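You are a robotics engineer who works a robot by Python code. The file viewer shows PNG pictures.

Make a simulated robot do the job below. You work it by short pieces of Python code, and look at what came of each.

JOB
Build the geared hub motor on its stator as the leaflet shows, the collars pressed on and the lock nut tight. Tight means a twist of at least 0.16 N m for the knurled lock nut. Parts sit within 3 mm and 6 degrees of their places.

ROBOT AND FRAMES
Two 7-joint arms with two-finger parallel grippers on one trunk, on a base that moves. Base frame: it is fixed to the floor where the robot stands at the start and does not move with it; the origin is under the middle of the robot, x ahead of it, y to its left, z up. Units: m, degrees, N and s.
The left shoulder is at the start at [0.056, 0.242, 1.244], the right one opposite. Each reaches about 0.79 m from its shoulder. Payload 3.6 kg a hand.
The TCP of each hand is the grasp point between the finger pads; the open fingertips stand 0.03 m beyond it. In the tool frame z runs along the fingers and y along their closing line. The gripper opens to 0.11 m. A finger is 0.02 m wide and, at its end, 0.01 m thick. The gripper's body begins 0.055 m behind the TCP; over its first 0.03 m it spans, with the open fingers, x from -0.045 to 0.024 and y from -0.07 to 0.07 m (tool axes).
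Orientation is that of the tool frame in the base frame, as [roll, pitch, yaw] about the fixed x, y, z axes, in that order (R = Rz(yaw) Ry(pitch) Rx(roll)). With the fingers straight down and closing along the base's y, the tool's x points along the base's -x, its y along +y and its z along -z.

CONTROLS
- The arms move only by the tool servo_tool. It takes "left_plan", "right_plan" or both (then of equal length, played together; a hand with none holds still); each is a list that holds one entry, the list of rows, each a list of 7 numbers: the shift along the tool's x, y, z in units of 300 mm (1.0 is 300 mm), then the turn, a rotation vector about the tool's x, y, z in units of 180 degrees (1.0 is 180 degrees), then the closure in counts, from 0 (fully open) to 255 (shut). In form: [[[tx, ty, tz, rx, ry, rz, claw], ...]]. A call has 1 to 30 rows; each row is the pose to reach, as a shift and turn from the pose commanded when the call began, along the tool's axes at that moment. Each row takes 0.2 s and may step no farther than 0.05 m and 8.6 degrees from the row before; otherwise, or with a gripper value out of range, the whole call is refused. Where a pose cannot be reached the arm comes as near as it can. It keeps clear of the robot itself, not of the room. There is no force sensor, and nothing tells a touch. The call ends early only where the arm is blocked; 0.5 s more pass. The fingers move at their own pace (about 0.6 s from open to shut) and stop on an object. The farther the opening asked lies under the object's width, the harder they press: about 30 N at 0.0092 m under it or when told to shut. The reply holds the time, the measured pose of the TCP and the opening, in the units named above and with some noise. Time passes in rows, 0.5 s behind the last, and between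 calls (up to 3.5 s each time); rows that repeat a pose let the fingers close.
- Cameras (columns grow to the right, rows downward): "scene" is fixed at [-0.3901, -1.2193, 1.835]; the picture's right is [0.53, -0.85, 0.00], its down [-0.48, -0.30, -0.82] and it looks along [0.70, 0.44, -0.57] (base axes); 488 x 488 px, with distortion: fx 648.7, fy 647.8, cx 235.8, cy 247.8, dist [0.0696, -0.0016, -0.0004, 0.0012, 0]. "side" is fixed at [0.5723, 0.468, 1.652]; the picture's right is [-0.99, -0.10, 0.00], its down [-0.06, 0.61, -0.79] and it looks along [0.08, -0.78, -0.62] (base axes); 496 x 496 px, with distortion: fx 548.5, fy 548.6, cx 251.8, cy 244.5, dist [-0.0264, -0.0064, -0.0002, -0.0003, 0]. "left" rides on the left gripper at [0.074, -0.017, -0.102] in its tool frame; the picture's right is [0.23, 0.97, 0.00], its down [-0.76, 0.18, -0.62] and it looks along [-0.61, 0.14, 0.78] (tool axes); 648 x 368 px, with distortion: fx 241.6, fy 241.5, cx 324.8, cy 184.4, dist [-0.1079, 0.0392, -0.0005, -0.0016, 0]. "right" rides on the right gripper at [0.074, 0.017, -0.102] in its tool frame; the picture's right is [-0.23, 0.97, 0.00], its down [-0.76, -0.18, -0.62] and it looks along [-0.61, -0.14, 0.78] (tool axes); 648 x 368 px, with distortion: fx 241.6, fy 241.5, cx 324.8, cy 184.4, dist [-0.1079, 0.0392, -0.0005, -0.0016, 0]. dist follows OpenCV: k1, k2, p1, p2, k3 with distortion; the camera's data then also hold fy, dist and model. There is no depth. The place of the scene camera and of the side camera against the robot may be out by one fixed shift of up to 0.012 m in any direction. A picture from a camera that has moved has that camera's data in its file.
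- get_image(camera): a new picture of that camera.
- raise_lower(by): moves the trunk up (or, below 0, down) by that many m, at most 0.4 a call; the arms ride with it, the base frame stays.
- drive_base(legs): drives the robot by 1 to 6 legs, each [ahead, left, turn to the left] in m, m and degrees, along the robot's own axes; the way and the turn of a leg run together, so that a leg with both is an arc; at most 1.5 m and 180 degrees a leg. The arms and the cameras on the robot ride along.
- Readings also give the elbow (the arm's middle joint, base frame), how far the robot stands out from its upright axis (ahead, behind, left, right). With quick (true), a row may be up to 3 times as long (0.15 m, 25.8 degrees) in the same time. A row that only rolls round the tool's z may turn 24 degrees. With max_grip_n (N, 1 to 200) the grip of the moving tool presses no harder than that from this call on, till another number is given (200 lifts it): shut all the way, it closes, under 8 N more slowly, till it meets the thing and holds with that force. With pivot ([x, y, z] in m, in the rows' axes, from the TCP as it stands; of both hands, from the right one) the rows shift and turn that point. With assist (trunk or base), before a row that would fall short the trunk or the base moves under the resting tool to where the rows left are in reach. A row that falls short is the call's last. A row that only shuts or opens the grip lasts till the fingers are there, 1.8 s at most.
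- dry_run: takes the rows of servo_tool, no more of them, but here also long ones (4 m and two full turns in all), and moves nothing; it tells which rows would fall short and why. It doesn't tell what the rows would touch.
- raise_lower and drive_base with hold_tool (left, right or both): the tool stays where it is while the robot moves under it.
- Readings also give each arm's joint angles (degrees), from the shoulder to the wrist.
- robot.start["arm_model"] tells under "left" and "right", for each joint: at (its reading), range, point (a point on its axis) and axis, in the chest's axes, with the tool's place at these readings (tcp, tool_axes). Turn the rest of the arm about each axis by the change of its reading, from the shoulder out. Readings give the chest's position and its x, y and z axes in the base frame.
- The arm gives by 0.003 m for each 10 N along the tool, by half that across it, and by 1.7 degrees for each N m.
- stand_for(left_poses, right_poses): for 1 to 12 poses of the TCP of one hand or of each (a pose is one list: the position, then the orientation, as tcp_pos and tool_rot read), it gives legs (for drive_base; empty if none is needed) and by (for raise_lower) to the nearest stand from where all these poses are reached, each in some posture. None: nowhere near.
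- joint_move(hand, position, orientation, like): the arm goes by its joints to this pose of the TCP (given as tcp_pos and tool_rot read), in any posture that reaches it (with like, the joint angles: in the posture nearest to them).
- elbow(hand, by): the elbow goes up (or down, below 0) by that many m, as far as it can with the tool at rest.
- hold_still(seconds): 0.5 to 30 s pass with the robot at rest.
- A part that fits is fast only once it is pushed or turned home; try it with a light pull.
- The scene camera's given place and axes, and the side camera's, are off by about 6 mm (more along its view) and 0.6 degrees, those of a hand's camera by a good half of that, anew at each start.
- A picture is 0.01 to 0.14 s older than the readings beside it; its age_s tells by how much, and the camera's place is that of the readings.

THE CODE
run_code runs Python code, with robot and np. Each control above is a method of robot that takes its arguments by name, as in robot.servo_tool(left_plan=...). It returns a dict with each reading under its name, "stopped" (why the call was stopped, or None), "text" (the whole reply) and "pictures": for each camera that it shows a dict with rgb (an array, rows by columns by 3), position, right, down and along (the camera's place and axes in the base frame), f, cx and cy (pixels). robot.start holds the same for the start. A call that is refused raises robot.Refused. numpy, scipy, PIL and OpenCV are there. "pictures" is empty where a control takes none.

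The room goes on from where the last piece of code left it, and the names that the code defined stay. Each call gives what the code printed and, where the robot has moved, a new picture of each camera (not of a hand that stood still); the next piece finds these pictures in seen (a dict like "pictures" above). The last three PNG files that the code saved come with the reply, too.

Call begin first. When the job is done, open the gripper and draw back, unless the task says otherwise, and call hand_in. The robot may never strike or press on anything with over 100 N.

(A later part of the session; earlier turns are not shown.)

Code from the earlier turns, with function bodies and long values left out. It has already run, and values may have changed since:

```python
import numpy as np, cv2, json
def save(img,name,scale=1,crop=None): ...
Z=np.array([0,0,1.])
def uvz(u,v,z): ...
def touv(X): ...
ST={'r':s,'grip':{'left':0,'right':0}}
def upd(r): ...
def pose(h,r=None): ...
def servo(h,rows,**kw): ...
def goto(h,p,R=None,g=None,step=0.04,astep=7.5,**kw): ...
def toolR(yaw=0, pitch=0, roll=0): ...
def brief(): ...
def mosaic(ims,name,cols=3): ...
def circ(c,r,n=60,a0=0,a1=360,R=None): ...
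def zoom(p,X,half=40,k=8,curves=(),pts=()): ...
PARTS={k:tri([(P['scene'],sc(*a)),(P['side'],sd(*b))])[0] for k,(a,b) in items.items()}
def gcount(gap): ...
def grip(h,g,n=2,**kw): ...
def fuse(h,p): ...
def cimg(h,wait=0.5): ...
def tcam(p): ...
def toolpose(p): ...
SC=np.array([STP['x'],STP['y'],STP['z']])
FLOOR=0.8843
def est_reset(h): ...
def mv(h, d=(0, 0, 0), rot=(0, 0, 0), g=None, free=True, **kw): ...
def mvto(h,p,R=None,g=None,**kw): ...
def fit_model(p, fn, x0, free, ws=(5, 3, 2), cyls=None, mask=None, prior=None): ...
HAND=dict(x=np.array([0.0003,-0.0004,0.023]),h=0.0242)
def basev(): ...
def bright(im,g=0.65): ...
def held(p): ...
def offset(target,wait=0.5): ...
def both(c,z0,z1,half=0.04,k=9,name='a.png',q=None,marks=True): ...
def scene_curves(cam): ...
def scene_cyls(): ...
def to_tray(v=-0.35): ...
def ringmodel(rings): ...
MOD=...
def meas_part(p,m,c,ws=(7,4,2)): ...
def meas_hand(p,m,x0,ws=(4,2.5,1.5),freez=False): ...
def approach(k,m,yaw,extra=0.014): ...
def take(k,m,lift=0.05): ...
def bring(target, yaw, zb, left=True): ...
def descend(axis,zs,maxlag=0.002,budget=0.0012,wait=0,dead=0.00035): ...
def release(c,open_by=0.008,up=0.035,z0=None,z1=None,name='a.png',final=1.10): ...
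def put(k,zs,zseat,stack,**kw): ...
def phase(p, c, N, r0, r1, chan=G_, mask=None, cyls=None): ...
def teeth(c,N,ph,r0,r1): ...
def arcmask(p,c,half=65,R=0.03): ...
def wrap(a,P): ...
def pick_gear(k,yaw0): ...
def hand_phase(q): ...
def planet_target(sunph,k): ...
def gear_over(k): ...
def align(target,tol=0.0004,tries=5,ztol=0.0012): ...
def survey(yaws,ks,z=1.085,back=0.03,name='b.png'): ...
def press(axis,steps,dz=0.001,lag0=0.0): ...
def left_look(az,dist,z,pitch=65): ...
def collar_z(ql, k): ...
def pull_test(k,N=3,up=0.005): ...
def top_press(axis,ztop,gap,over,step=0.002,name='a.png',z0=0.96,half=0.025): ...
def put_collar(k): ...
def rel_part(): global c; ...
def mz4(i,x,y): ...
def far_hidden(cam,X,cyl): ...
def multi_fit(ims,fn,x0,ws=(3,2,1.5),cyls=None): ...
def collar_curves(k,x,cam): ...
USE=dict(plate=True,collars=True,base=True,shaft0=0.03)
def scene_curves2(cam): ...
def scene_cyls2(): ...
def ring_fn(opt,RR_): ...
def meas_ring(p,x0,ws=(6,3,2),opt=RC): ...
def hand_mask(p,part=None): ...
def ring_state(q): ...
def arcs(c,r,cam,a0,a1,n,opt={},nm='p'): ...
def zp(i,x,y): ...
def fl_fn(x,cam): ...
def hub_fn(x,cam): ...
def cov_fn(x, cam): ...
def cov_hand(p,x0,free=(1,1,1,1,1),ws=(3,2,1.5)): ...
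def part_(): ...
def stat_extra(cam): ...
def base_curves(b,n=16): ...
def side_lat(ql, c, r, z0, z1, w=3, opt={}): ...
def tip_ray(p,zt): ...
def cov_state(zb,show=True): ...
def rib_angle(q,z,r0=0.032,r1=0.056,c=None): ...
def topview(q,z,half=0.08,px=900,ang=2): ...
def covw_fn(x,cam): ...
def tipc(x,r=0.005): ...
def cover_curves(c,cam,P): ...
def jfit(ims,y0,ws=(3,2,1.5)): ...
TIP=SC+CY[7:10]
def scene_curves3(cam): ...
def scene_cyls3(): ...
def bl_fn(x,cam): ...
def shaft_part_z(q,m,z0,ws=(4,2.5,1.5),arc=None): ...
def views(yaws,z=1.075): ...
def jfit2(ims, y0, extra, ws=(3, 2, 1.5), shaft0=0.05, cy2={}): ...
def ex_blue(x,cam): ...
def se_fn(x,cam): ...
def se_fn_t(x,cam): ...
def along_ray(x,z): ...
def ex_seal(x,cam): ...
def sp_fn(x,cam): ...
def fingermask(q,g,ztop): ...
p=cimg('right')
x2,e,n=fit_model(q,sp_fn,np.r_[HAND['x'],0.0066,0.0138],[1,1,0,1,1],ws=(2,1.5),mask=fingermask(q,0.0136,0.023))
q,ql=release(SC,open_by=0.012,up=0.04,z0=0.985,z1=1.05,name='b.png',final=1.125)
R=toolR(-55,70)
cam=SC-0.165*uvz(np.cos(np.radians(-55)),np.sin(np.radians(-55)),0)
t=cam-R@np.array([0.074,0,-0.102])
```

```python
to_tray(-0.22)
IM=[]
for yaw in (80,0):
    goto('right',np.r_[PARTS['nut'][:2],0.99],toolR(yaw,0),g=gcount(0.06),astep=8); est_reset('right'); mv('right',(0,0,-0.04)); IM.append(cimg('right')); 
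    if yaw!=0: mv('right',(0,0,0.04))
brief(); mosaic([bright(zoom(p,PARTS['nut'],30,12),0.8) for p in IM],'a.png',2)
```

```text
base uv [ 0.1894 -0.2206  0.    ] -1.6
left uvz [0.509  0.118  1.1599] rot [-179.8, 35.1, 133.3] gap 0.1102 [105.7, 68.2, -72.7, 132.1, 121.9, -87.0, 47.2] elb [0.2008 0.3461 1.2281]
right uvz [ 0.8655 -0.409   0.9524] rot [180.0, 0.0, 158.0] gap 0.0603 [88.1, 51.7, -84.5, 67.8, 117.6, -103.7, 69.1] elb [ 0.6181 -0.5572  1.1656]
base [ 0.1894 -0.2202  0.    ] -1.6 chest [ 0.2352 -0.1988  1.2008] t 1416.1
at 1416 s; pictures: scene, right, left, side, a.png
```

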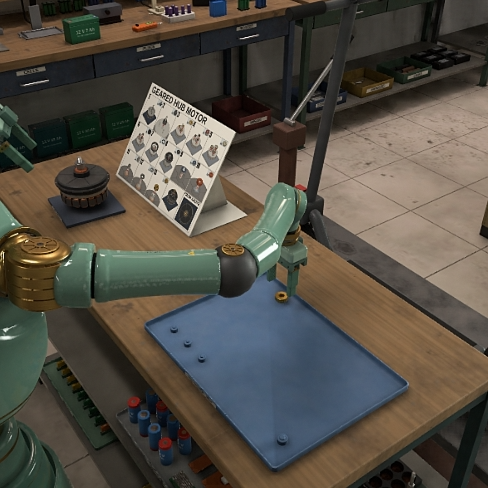

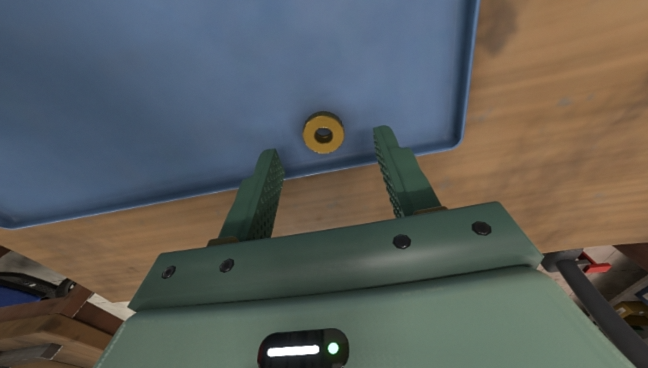

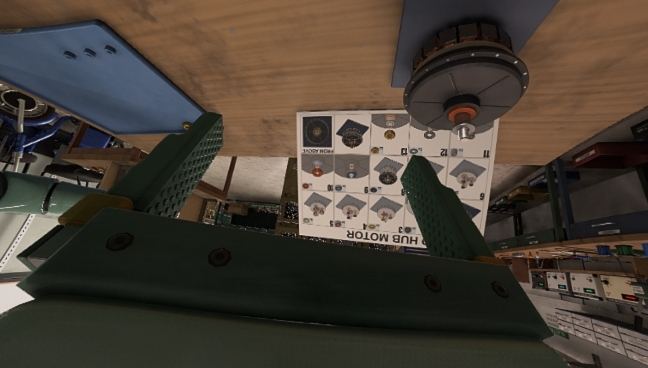

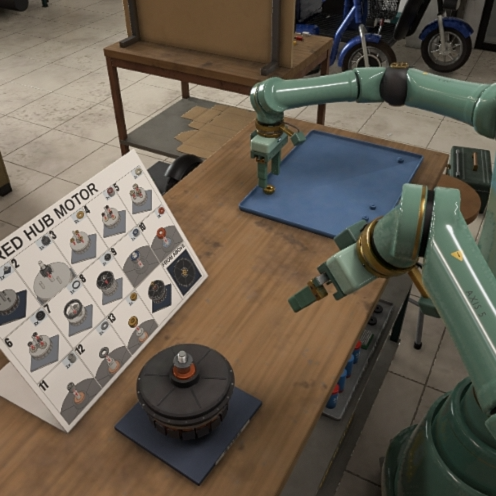

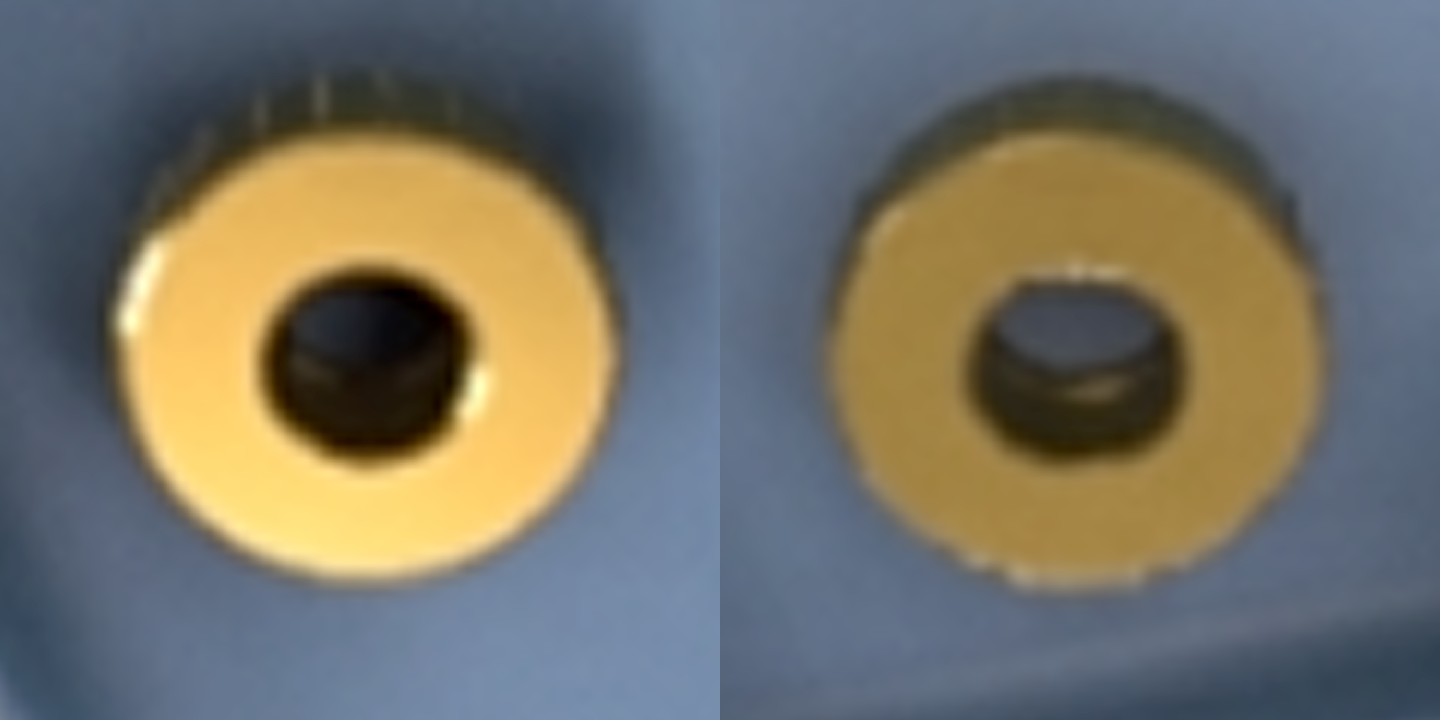

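```python
def nut_fn(x,cam):
    c=x[:3]; return [('a',circ(c,x[3],40),circ(c,x[3]+.0005,40),dict(chan=(1,0.6,-0.6),sign=1)),('a',circ(c,x[4],70),circ(c,x[4]+.0005,70),dict(chan=(1,0.6,-0.6),sign=-1))]
x,e,n=multi_fit(IM,nut_fn,np.r_[PARTS['nut'],0.0066,0.0148],ws=(4,3,2,1.5)); print(touv(x[:3]),x[3:]*1e3,e,n); NX=x
tiles=[]
for p in IM:
    x2,e,n=fit_model(p,nut_fn,x,[1,1,0,1,1],ws=(2,1.5)); fn=lambda y,cam:[arcs(x2[:3]-y[0]*Z,0.015,cam,-55,55,30,dict(chan=(0,0,1),sign=1))]
    hh,e2,n2=fit_model(p,fn,[0.012],[1],ws=(2,1.5)); print(touv(x2[:3]),x2[3:]*1e3,e,n,'h',hh*1e3,e2)
    tiles.append(bright(zoom(p,x[:3],30,12,[circ(x2[:3],x2[3],20),circ(x2[:3],x2[4],30),circ(np.r_[x2[:2],FLOOR],0.015,40)]),0.5))
mosaic(tiles,'a.png',2)
```

```text
[ 0.867  -0.4108  0.8989] [ 6.5089 14.7649] 0.17621114334303065 220
[ 0.8668 -0.4109  0.8989] [ 6.5203 14.7131] 0.08004382387229872 110 h [9.2872] 0.1482916489299819
[ 0.8672 -0.4107  0.8989] [ 6.5564 14.814 ] 0.18543558257808823 110 h [8.9959] 0.06925221396235229
at 1416 s; pictures: a.png
```

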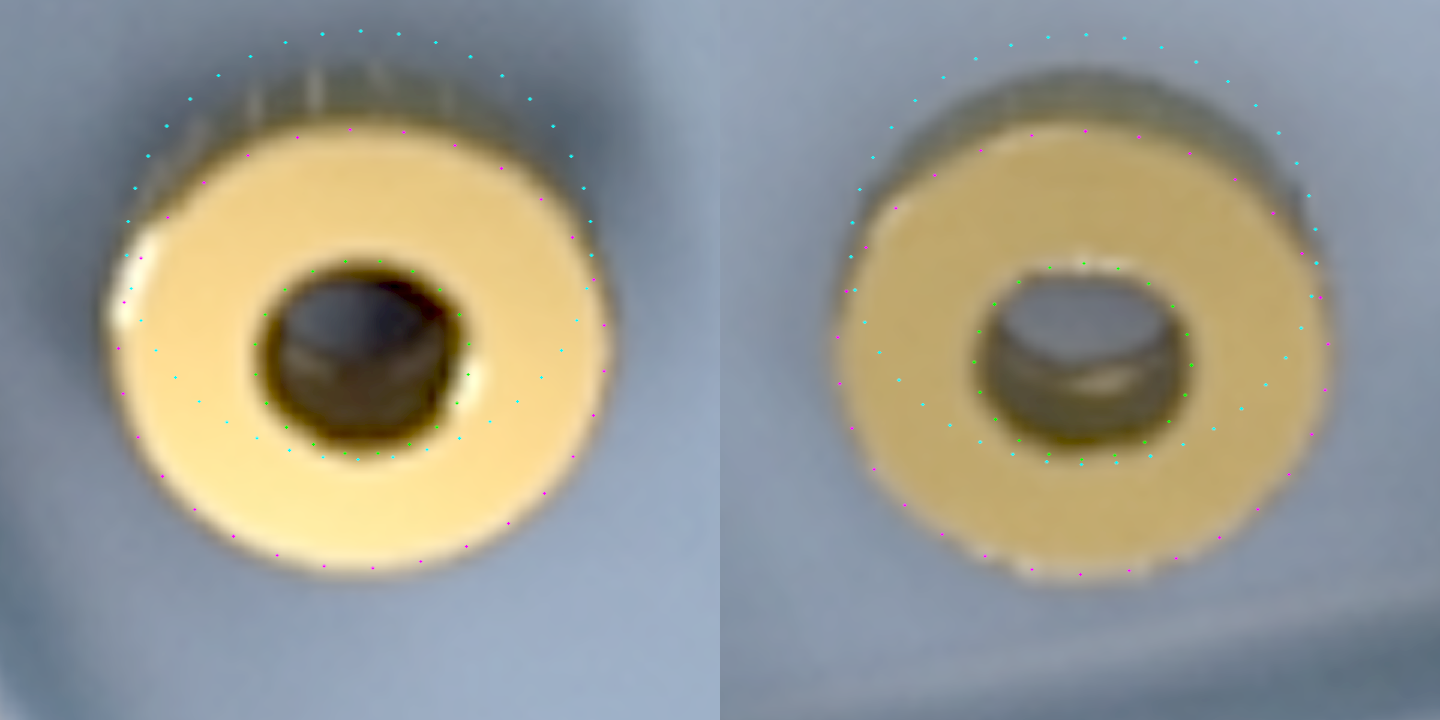

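```python
NC=(1,0.6,-0.6)
MOD['nut']=dict(fn=ringmodel([(0.00653,0,dict(chan=NC,sign=1)),(0.01476,0,dict(chan=NC,sign=-1))]),r=0.015,h=0.015,top=0.899,tz=0.0185,N=20)
m=MOD['nut']; PARTS['nut'][:2]=x2[:2]
p,x=approach('nut',m,0,extra=0.012)
z=take('nut',m); save(z,'a.png'); brief()
```

```text
part [ 0.8667 -0.4112  0.899 ] scale 1.003 fit 0.19 95 off [ -1.9  -0.3 -29.8]
  part [ 0.8671 -0.4105  0.899 ] scale 0.999 fit 0.25 95 off [  0.3   0.7 -12.3]
  part [ 0.8672 -0.4106  0.899 ] scale 1.002 fit 0.33 95 off [1.4 1.  1.8]
  part [ 0.8668 -0.4111  0.899 ] scale 1.007 fit 0.28 95 off [-0.8 -0.3  0.6]
  gap 0.0291 0.0291 in hand [ 0.6969 -0.347  18.2962  1.0278] 0.21 73 free z [ 2.7156  0.1042 15.0512] 0.26
left uvz [0.5097 0.1182 1.1593] rot [-179.8, 35.0, 133.5] gap 0.1102 [105.6, 68.2, -72.8, 132.1, 121.9, -87.0, 47.2] elb [0.2008 0.3461 1.2281]
right uvz [ 0.8683 -0.4093  0.9679] rot [-179.9, -0.3, 158.1] gap 0.0291 [90.3, 51.5, -85.2, 66.9, 119.9, -105.9, 69.4] elb [ 0.6205 -0.5512  1.1725]
base [ 0.1894 -0.2202  0.    ] -1.6 chest [ 0.235  -0.1991  1.2019] t 1426.2
at 1426 s; pictures: scene, right, side, a.png
```

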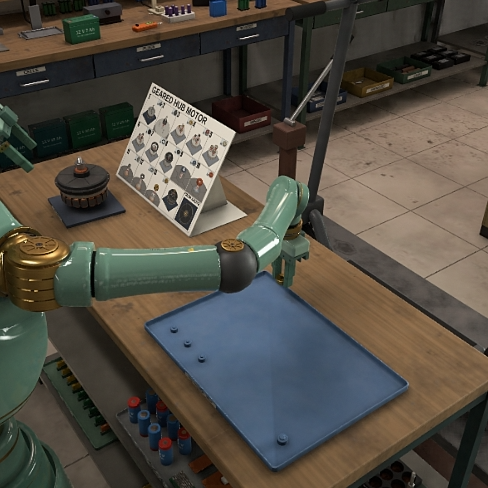

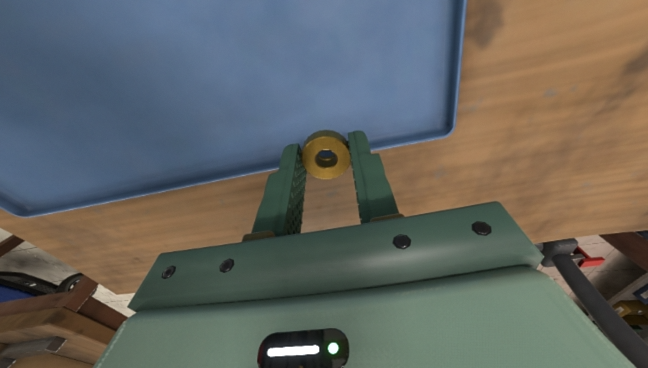

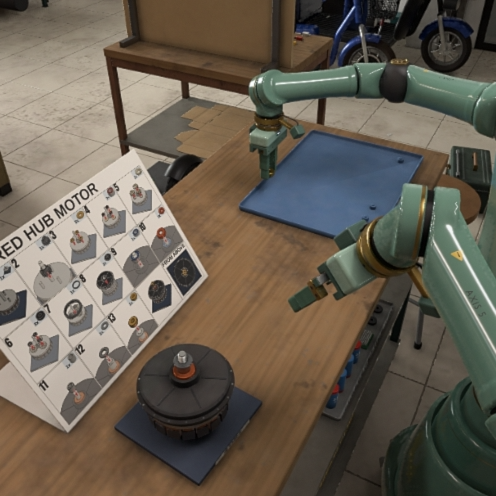

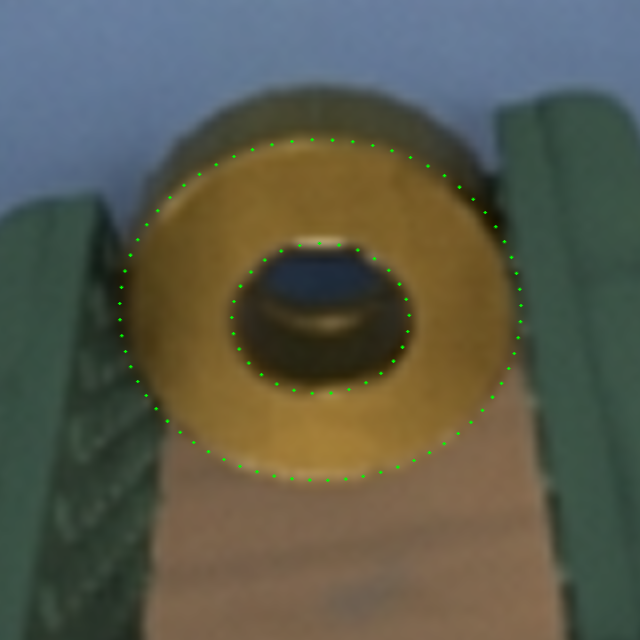

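```python
x=bring(SC,-30,0.104)
p=cimg('right'); q=tcam(p)
x2,e,n=fit_model(q,nut_fn,np.r_[HAND['x'],0.0066,0.015],[1,1,0,1,1],ws=(2,1.5),mask=fingermask(q,0.0146,0.018)); print(x2*1e3,e,n)
d,q=align(TIP+0.010*Z,tries=2)
ql,q=both(SC,1.02,1.08,half=0.03,k=10,q=q)
save(bright(zoom(ql,(375,140),(60,40),10))[::-1,::-1].copy(),'b.png'); brief()
```

```text
base uv [0.1889 0.3352 0.    ] -1.7
  in hand now [ 0.6487 -0.1666 18.2962  1.0324] 0.2 gap 0.0291
[ 0.652  -0.1836 18.2962  6.8176 15.2107] 0.19736740444098155 77
  off uvz mm [-0.27  0.16 -9.11] tilt [ 0.24 -0.01] (0.1, 227)
  off uvz mm [ 0.7   0.01 -1.08] tilt [ 0.24 -0.05] (0.09, 224)
left uvz [0.6153 0.3396 1.0317] rot [-180.0, 60.0, 103.1] gap 0.1102 [73.8, 16.6, -80.4, 114.9, 60.4, -53.0, 40.9] elb [0.416  0.7405 1.0783]
right uvz [0.6874 0.2391 1.0826] rot [-179.9, 0.0, 128.1] gap 0.0291 [117.8, 56.8, -100.5, 114.9, 138.7, -111.4, 143.6] elb [ 0.5948 -0.0362  1.2608]
base [0.1889 0.3349 0.    ] -1.7 chest [0.2363 0.3504 1.2023] t 1439.4
at 1439 s; pictures: scene, right, left, side, a.png, b.png
```

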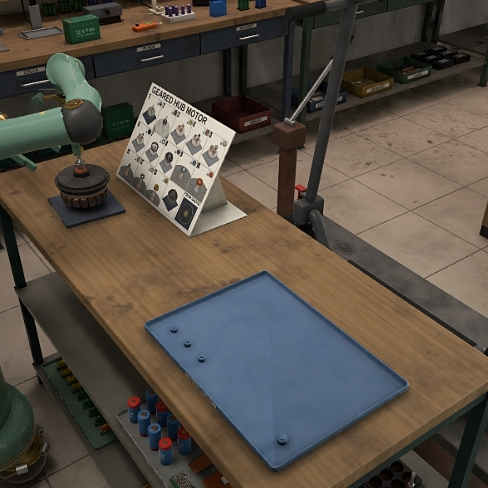

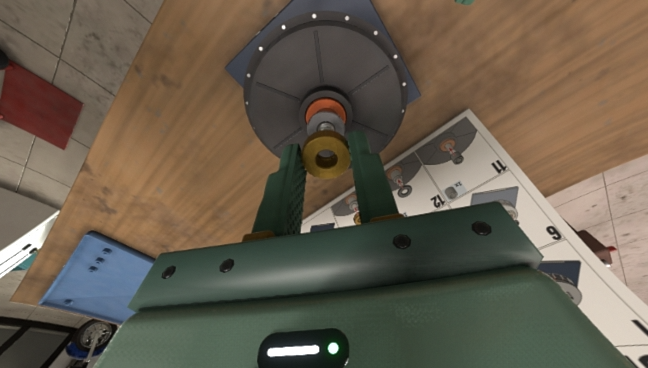

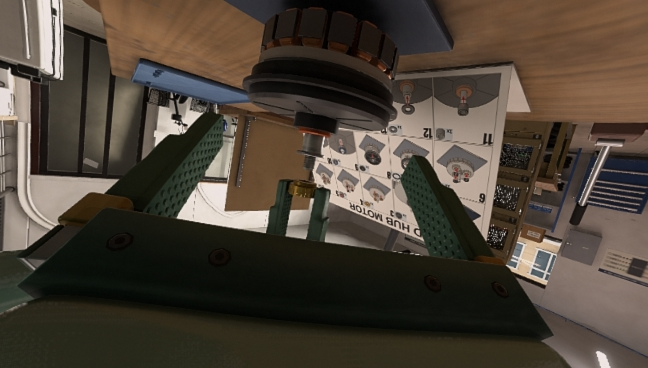

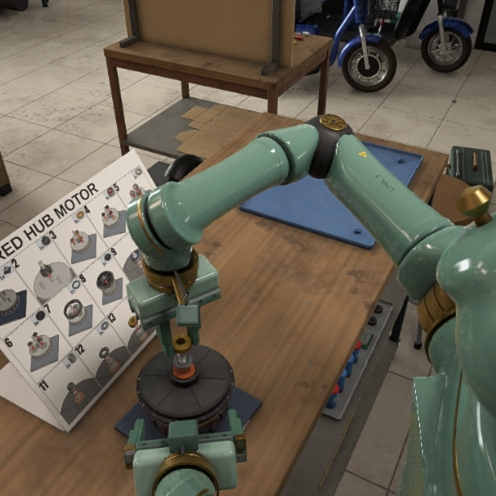

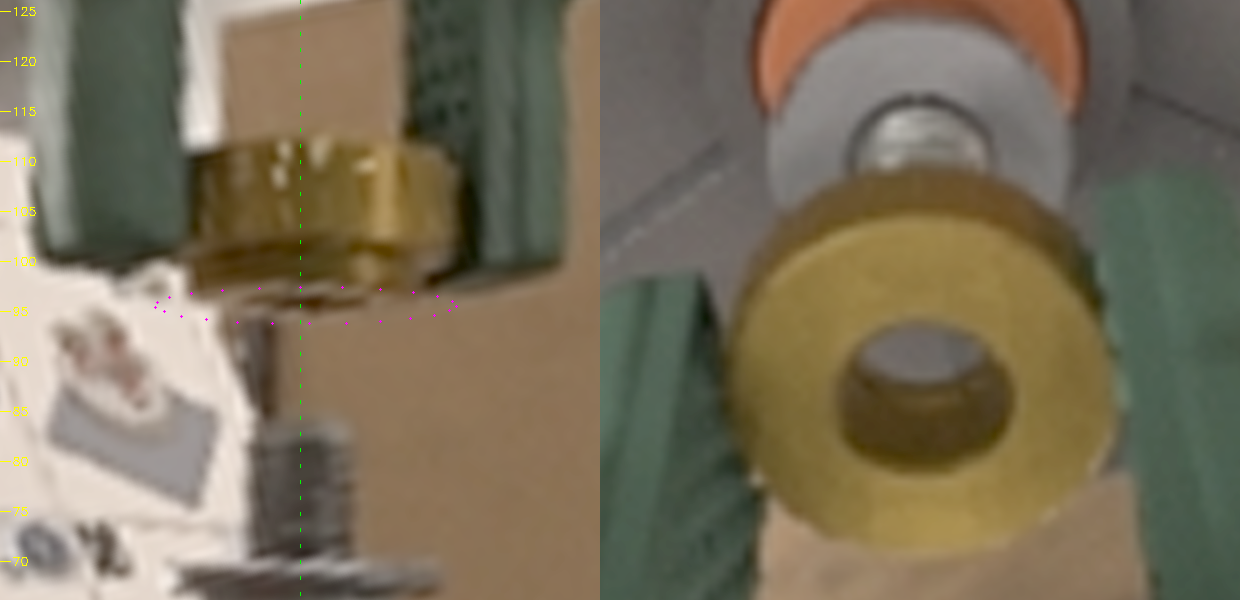

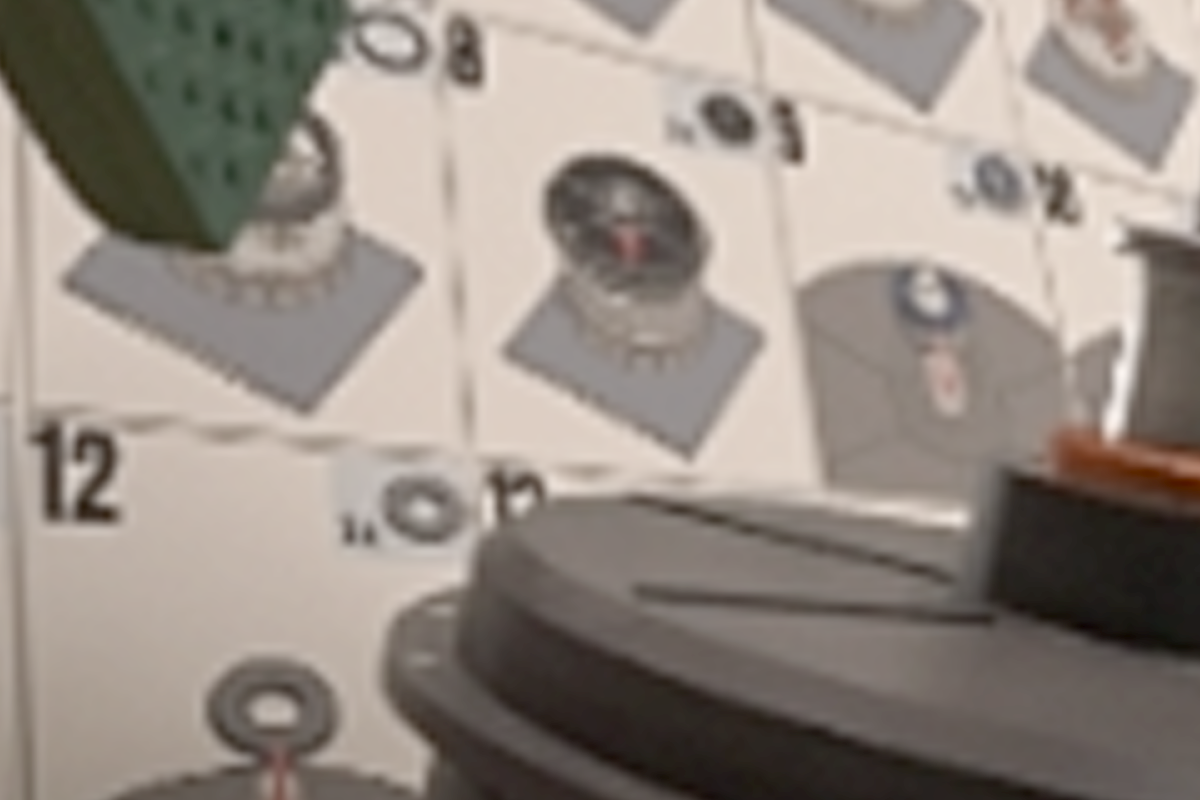

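```python
print([ (j['range']) for j in robot.start['arm_model']['right']['joints']] if 'joints' in robot.start['arm_model']['right'] else robot.start['arm_model']['right'].keys())
HAND['h']=0.014; HAND['x']=along_ray(x2,0.0186); MOD['nut']['h']=0.014; print(HAND['x']*1e3)
def yaw_now():
    R=pose('right')[1]; a=np.degrees(np.arctan2(-R[1,0],-R[0,0]))+21.9; j=ST['r']['right_joints'][6] if 'right_joints' in ST['r'] else None
    return a
print([k for k in ST['r'].keys()])
def roll(deg,dz=0.0,per=8.0,g=None,piv=True,dxy=(0,0),**kw):
    # positive = clockwise seen from above (tightening); dz positive = down
    n=max(1,int(np.ceil(abs(deg)/per))); assert n<=30; g=ST['grip']['right'] if g is None else g
    R0=pose('right')[1]; sh=R0.T@np.r_[dxy[:2],0]+[0,0,dz] if (dz or np.any(dxy[:2])) else np.zeros(3)
    rows=[list(sh*i/n/0.3)+[0,0,deg*i/n/180,g] for i in range(1,n+1)]
    if piv: kw['pivot']=[float(HAND['x'][0]),float(HAND['x'][1]),0.025]
    r=servo('right',rows,**kw)
    for k in r:
        if 'reach' in k: print('!!',k,r[k])
    if r.get('stopped'): print('STOPPED',r['stopped'])
    est_reset('right'); return r
for i in range(4):
    roll(-72); d,q=offset(TIP+0.010*Z); print(round(yaw_now(),1),(touv(d)*1e3).round(2),q['fit'])
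brief()
```

```text
dict_keys(['at', 'range', 'point', 'axis', 'slides', 'tcp', 'tool_axes'])
[ 0.4636 -0.2253 18.6   ]
['stopped', 'text', 'time_s', 'left_tcp_pos', 'left_tool_rot', 'left_finger_gap', 'left_joint angles', 'left_elbow', 'right_tcp_pos', 'right_tool_rot', 'right_finger_gap', 'right_joint angles', 'right_elbow', 'trunk travel left (down, up)', 'robot x, y, heading', 'stands out', 'chest position', 'chest axes', 'pictures']
41.7 [ 0.4   0.06 -1.37] (0.11, 221)
113.9 [ 0.25  1.26 -0.88] (0.08, 177)
185.8 [-0.36  0.35 -1.87] (0.09, 169)
-102.2 [-0.64 -0.21 -1.39] (0.11, 193)
left uvz [0.6154 0.339  1.0321] rot [-180.0, 60.0, 103.1] gap 0.1102 [74.3, 16.6, -80.9, 114.9, 60.1, -52.5, 41.3] elb [0.4169 0.7419 1.0839]
right uvz [0.6873 0.2383 1.0821] rot [180.0, -0.1, 55.9] gap 0.0291 [89.2, 54.9, -65.4, 115.0, 145.5, -138.2, -125.8] elb [ 0.609  -0.0258  1.1813]
base [0.1889 0.3349 0.    ] -1.7 chest [0.237  0.3519 1.2027] t 1450.3
at 1450 s; pictures: scene, right, side
```

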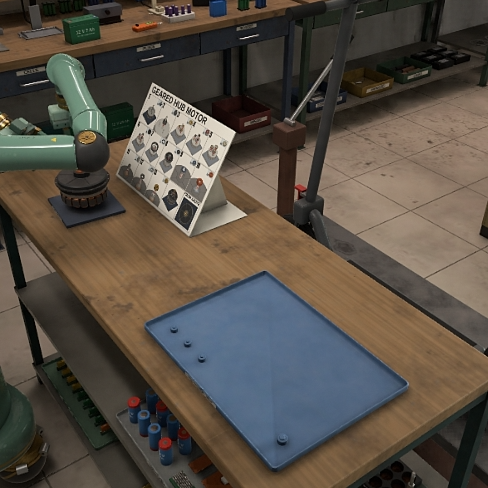

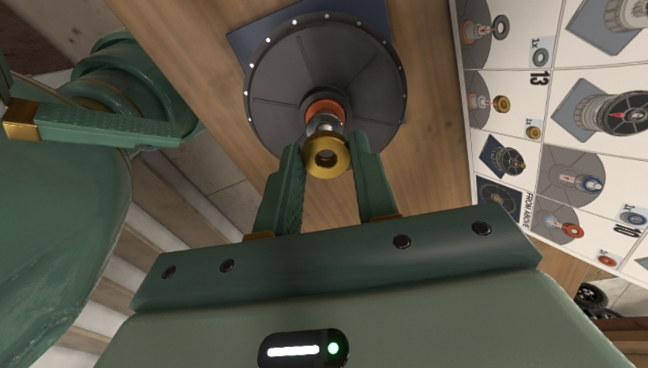

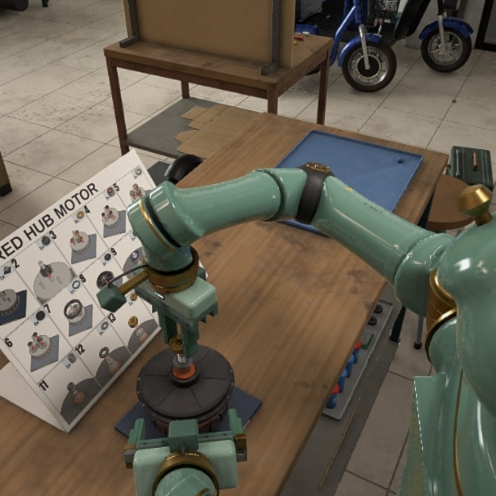

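```python
print(robot.start['arm_model']['right']['range'])
save(bright(zoom(q,(510,125),(55,60),8),0.9).transpose(1,0,2)[::-1].copy(),'b.png')
USE['tip']=False
d,q=align(TIP+0.003*Z,tries=4)
lag,q=descend(TIP,[0.085,0.0835,0.082,0.0805,0.079,0.0775,0.076],budget=0.001,maxlag=0.0014)
ql,q=both(SC,1.005,1.065,half=0.03,k=10,q=q)
```

```text
[[-66.0, 170.0], [-23.0, 147.0], [-147.0, 147.0], [2.0, 144.0], [-164.0, 164.0], [-164.0, 164.0], [-172.0, 172.0]]
  off uvz mm [-0.63 -0.23 -8.38] tilt [-0.09  0.02] (0.11, 194)
  off uvz mm [ 0.42 -0.26  0.33] tilt [-0.08  0.01] (0.11, 187)
  off uvz mm [ 0.4  -0.22  0.31] tilt [-0.07  0.02] (0.13, 183)
  off uvz mm [ 0.37 -0.23  0.28] tilt [-0.07  0.02] (0.11, 182)
  z 85.0 seen 85.3 lag 0.3 off [-0.48  1.23] gap 0.0291 (0.11, 179) in hand [ 0.2 -0. ] 1.014 0.24
  z 83.5 seen 83.9 lag 0.4 off [0.2  0.18] gap 0.0291 (0.11, 179) in hand [ 0.2 -0. ] 1.015 0.26
  z 82.0 seen 82.6 lag 0.6 off [-0.24  0.39] gap 0.0291 (0.1, 180) in hand [ 0.2 -0.1] 1.017 0.23
  z 80.5 seen 82.0 lag 1.5 off [ 0.   -0.19] gap 0.0291 (0.12, 186) in hand [ 0.2 -0.1] 1.019 0.26
  held up
at 1457 s; pictures: scene, right, side, b.png, a.png
```

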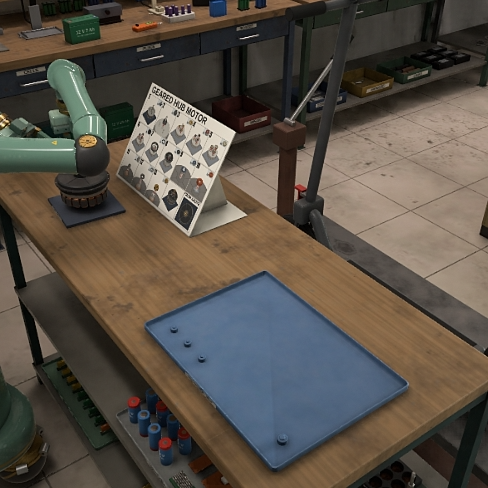

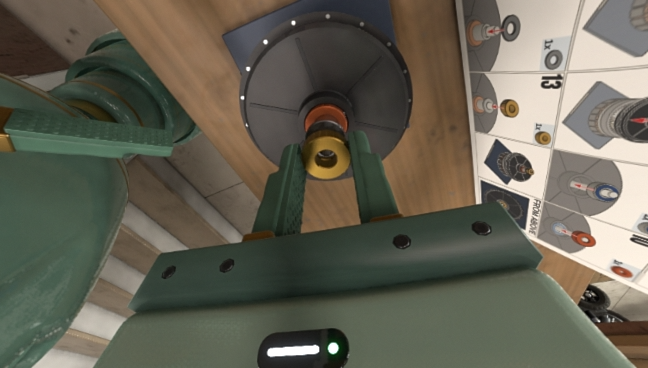

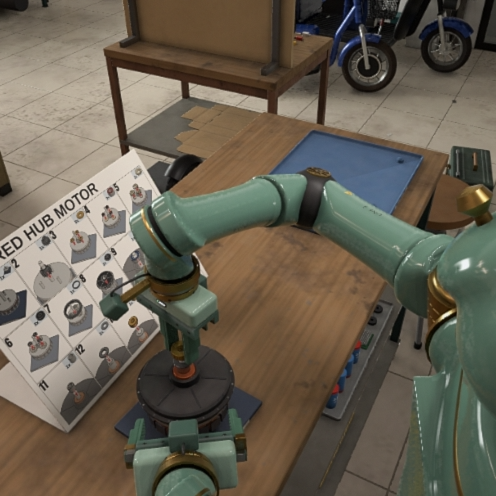

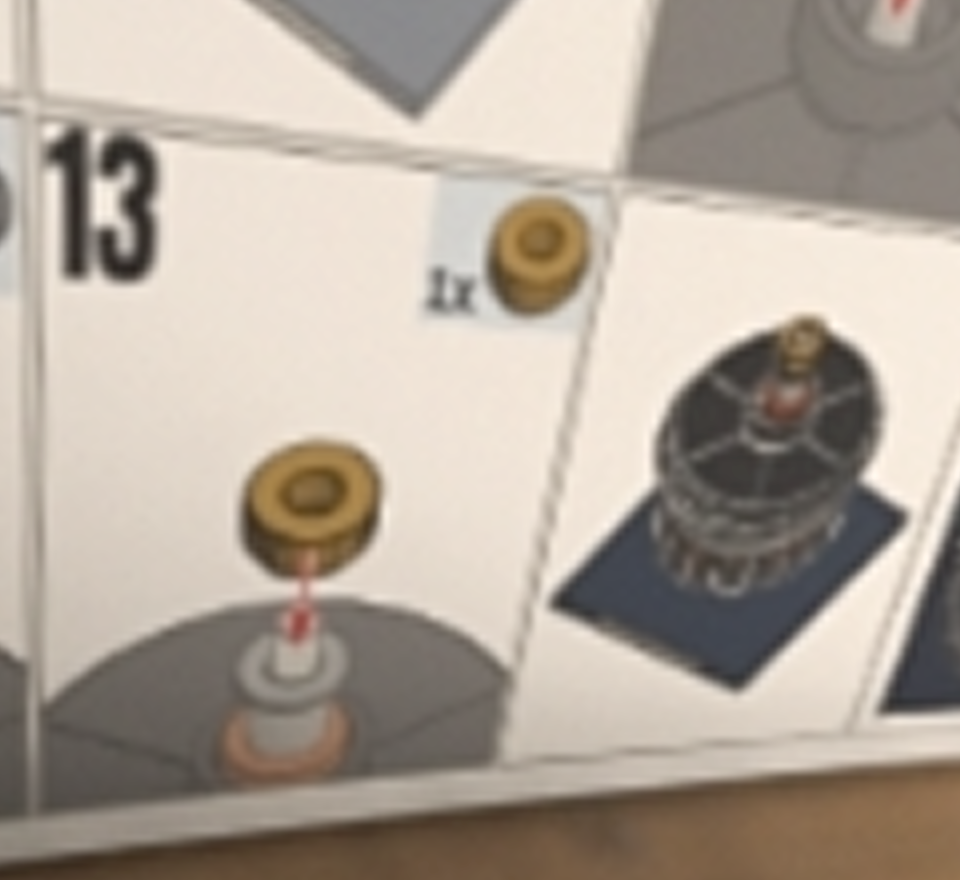

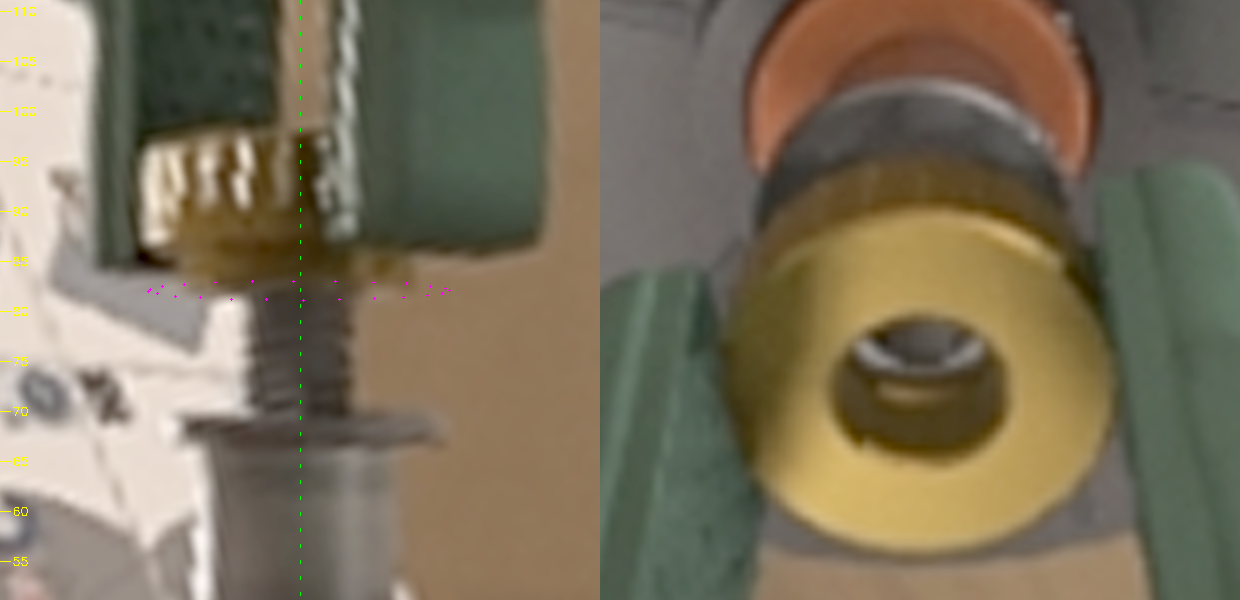

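```python
NS=dict(zc=0.0805,turned=0.0,log=[])
def nut_state(wait=0):
    d,q=offset(np.r_[TIP[:2],SC[2]],wait); z=-d[2]
    x,e,n=meas_hand(q,MOD['nut'],HAND['x'],ws=(3,1.5)); R=toolpose(q)[1]
    NS['log'].append((NS['turned'],z,NS['zc']))
    print(f"turned {NS['turned']:.0f} yaw {yaw_now():.1f} cmd {NS['zc']*1e3:.1f} seen {z*1e3:.1f} lag {(z-NS['zc'])*1e3:.1f} off {(touv(d)[:2]*1e3).round(2)} in hand {((x[:2]-HAND['x'][:2])*1e3).round(1)} {x[3]:.3f} gap {ST['r']['right_finger_gap']} tilt {np.degrees(np.cross(R[:,2],-Z))[:2].round(2)}")
    return z,q
tiles=[]
for i in range(6):
    z,q=nut_state() if i==0 else (z,q)
    dz=np.clip(0.0015-(z-NS['zc']),-0.0005,0.0008)+0.0002
    roll(48,dz); NS['zc']-=dz; NS['turned']+=48
    z,q=nut_state(); tiles.append(bright(zoom(tcam(q),HAND['x'],32,7)))
    if ST['r'].get('stopped'): break
mosaic(tiles,'b.png',3)
ql,q=both(SC,1.005,1.065,half=0.03,k=10,q=q)
```

```text
turned 0 yaw -102.2 cmd 80.5 seen 82.0 lag 1.5 off [ 0.01 -0.17] in hand [ 0.2 -0.1] 1.020 gap 0.0291 tilt [-0.07  0.02]
turned 48 yaw -150.2 cmd 80.3 seen 80.5 lag 0.2 off [ 0.18 -0.57] in hand [ 0.1 -0.3] 1.024 gap 0.0291 tilt [0.16 0.28]
turned 96 yaw 162.4 cmd 79.3 seen 80.0 lag 0.7 off [ 0.08 -0.67] in hand [ 0.4 -0. ] 1.025 gap 0.0291 tilt [0.13 0.23]
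turned 144 yaw 114.2 cmd 78.3 seen 78.0 lag -0.3 off [0.12 0.06] in hand [ 0.6 -0.2] 1.024 gap 0.0292 tilt [0.43 0.26]
turned 192 yaw 65.8 cmd 77.3 seen 77.7 lag 0.4 off [ 0.06 -0.05] in hand [ 0.2 -0.2] 1.000 gap 0.029 tilt [0.45 0.2 ]
turned 240 yaw 18.0 cmd 76.3 seen 77.5 lag 1.2 off [-0.09 -0.05] in hand [ 0.3 -0.2] 1.003 gap 0.029 tilt [0.41 0.56]
turned 288 yaw -29.9 cmd 75.8 seen 77.0 lag 1.2 off [0.01 0.01] in hand [ 0.3 -0. ] 1.020 gap 0.029 tilt [0.44 0.12]
at 1467 s; pictures: scene, right, side, b.png, a.png
```

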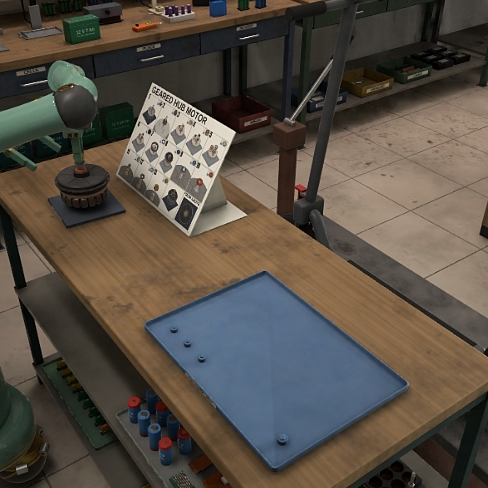

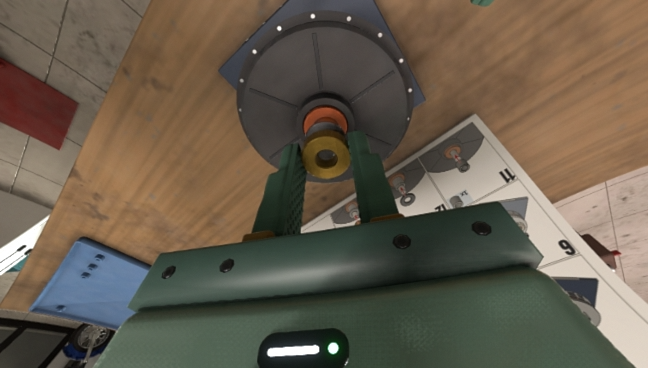

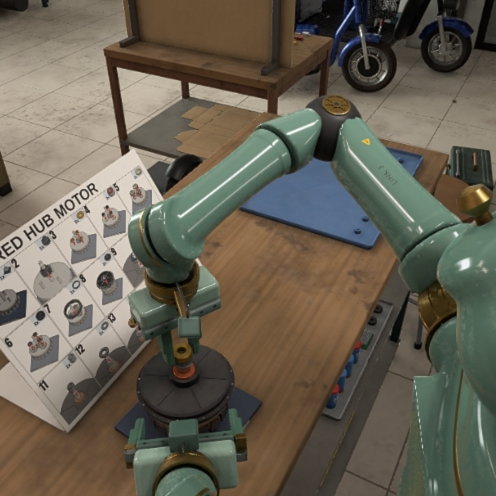

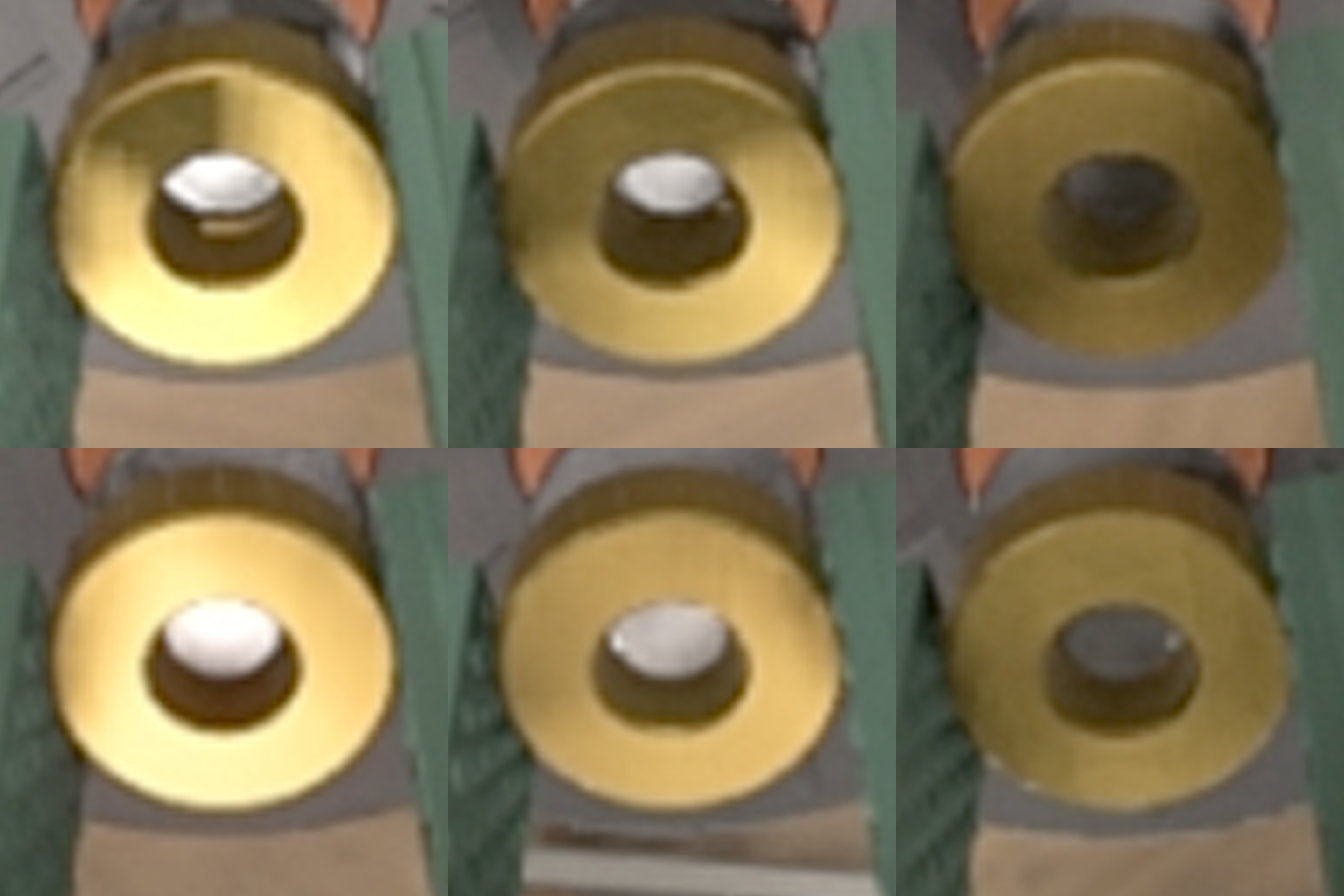

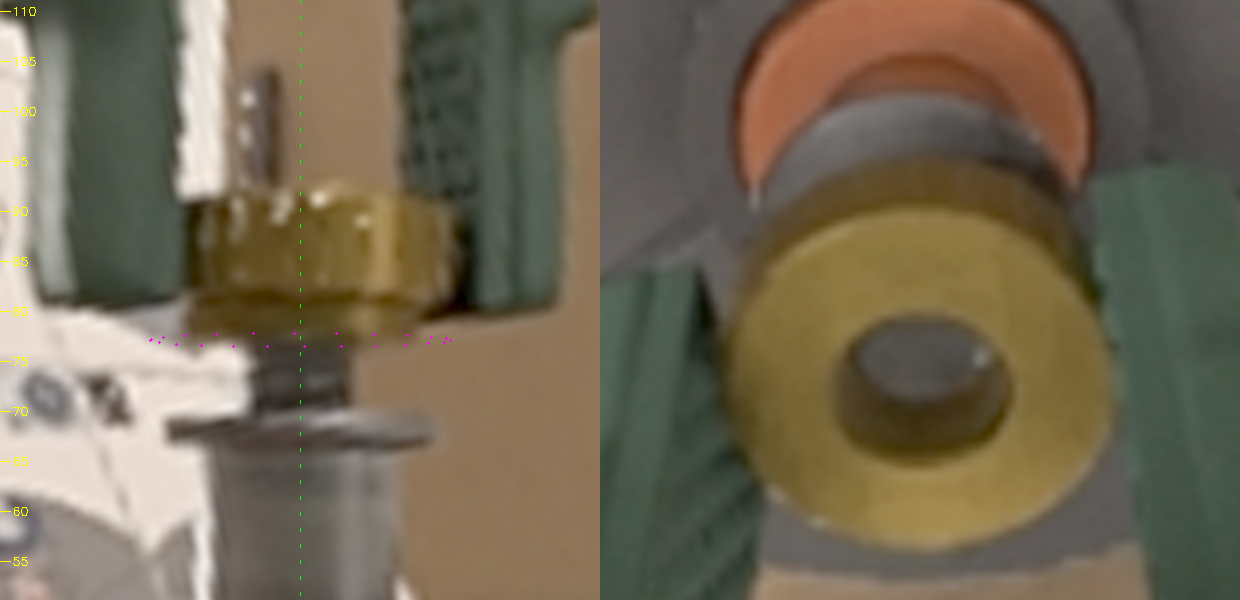

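```python
def regrip(zn,back=288,N=20,lag=0.001):
    # zn: height of the nut's bottom
    mv('right',(0,0,lag),free=False,nmin=1); grip('right',gcount(0.041)); upd(robot.hold_still(seconds=0.5))
    HAND['x']=np.array([0.0002,-0.00025,0.0186])
    roll(-back,per=22,piv=False)
    d,q=align(np.r_[TIP[:2],SC[2]+zn],tries=3,tol=0.0005,ztol=0.0008)
    grip('right',255,2,max_grip_n=N); upd(robot.hold_still(seconds=1.0))
    d,q=offset(np.r_[TIP[:2],SC[2]],0)
    fn=lambda x,cam:MOD['nut']['fn'](np.r_[TIP[:2]+x[:2],SC[2]+x[2],x[3]],cam)
    x,e,n=fit_model(q,fn,[0,0,zn+0.014,1.01],[0,0,1,1],ws=(3,2,1.5),mask=fingermask(tcam(q),0.0146,0.018)); t,R=toolpose(q)
    c=R.T@(np.r_[TIP[:2],SC[2]+x[2]]-t); print('  nut top',round(x[2]*1e3,1),'scale',round(x[3],3),'fit',round(e,2),'in tool',(c*1e3).round(2),'gap',ST['r']['right_finger_gap'],'loc',(q['dx']*1e3).round(1))
    HAND['x']=c; NS['zc']=x[2]-0.014; return q
def stroke(n=3,deg=96,pitch=0.0025,want=0.0005):
    z=NS['zc']; tiles=[]
    for i in range(n):
        dz=deg/360*pitch+np.clip(want-(z-NS['zc']),-0.0005,0.0005)
        roll(deg,dz); NS['zc']-=dz; NS['turned']+=deg; z,q=nut_state(); tiles.append(bright(zoom(tcam(q),HAND['x'],32,7)))
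        if ST['r'].get('stopped'): break
    mosaic(tiles,'b.png',3); return z,q
q=regrip(0.077,lag=0.0012)
z,q=stroke()
ql,q=both(SC,1.005,1.065,half=0.03,k=10,q=q); brief()
```

```text
off uvz mm [ 0.61 -0.58  0.19] tilt [0.08 0.12] (0.12, 186)
  off uvz mm [ 0.12 -0.63 -0.26] tilt [0.03 0.18] (0.14, 190)
  off uvz mm [ 0.17  0.15 -0.84] tilt [0.06 0.17] (0.12, 188)
  nut top 90.4 scale 1.025 fit 0.22 in tool [ 1.01 -0.23 19.26] gap 0.0287 loc [-0.5 -0.4  0.3  0.5  0.5  0.4]
turned 384 yaw 162.1 cmd 75.2 seen 75.9 lag 0.7 off [-0.31  0.13] in hand [-0.2 -0.1] 1.031 gap 0.0287 tilt [-0.01  0.08]
turned 480 yaw 65.9 cmd 74.7 seen 75.1 lag 0.4 off [0.08 0.23] in hand [-0.8 -0.3] 1.008 gap 0.0287 tilt [0.18 0.24]
turned 576 yaw -30.0 cmd 74.0 seen 74.5 lag 0.6 off [ 0.13 -0.06] in hand [-0.5 -0.2] 1.036 gap 0.0287 tilt [ 0.17 -0.17]
left uvz [0.6135 0.34   1.0318] rot [-180.0, 60.0, 103.0] gap 0.1102 [74.8, 16.5, -80.7, 115.2, 60.5, -53.0, 41.8] elb [0.418  0.7426 1.0795]
right uvz [0.6903 0.2387 1.0621] rot [-179.8, 0.0, 128.1] gap 0.0287 [130.7, 54.0, -120.0, 115.6, 135.0, -96.1, 134.4] elb [ 0.5897 -0.0297  1.2951]
base [0.1889 0.3349 0.    ] -1.7 chest [0.2372 0.3525 1.199 ] t 1484.6
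at 1485 s; pictures: scene, side, b.png, a.png
```

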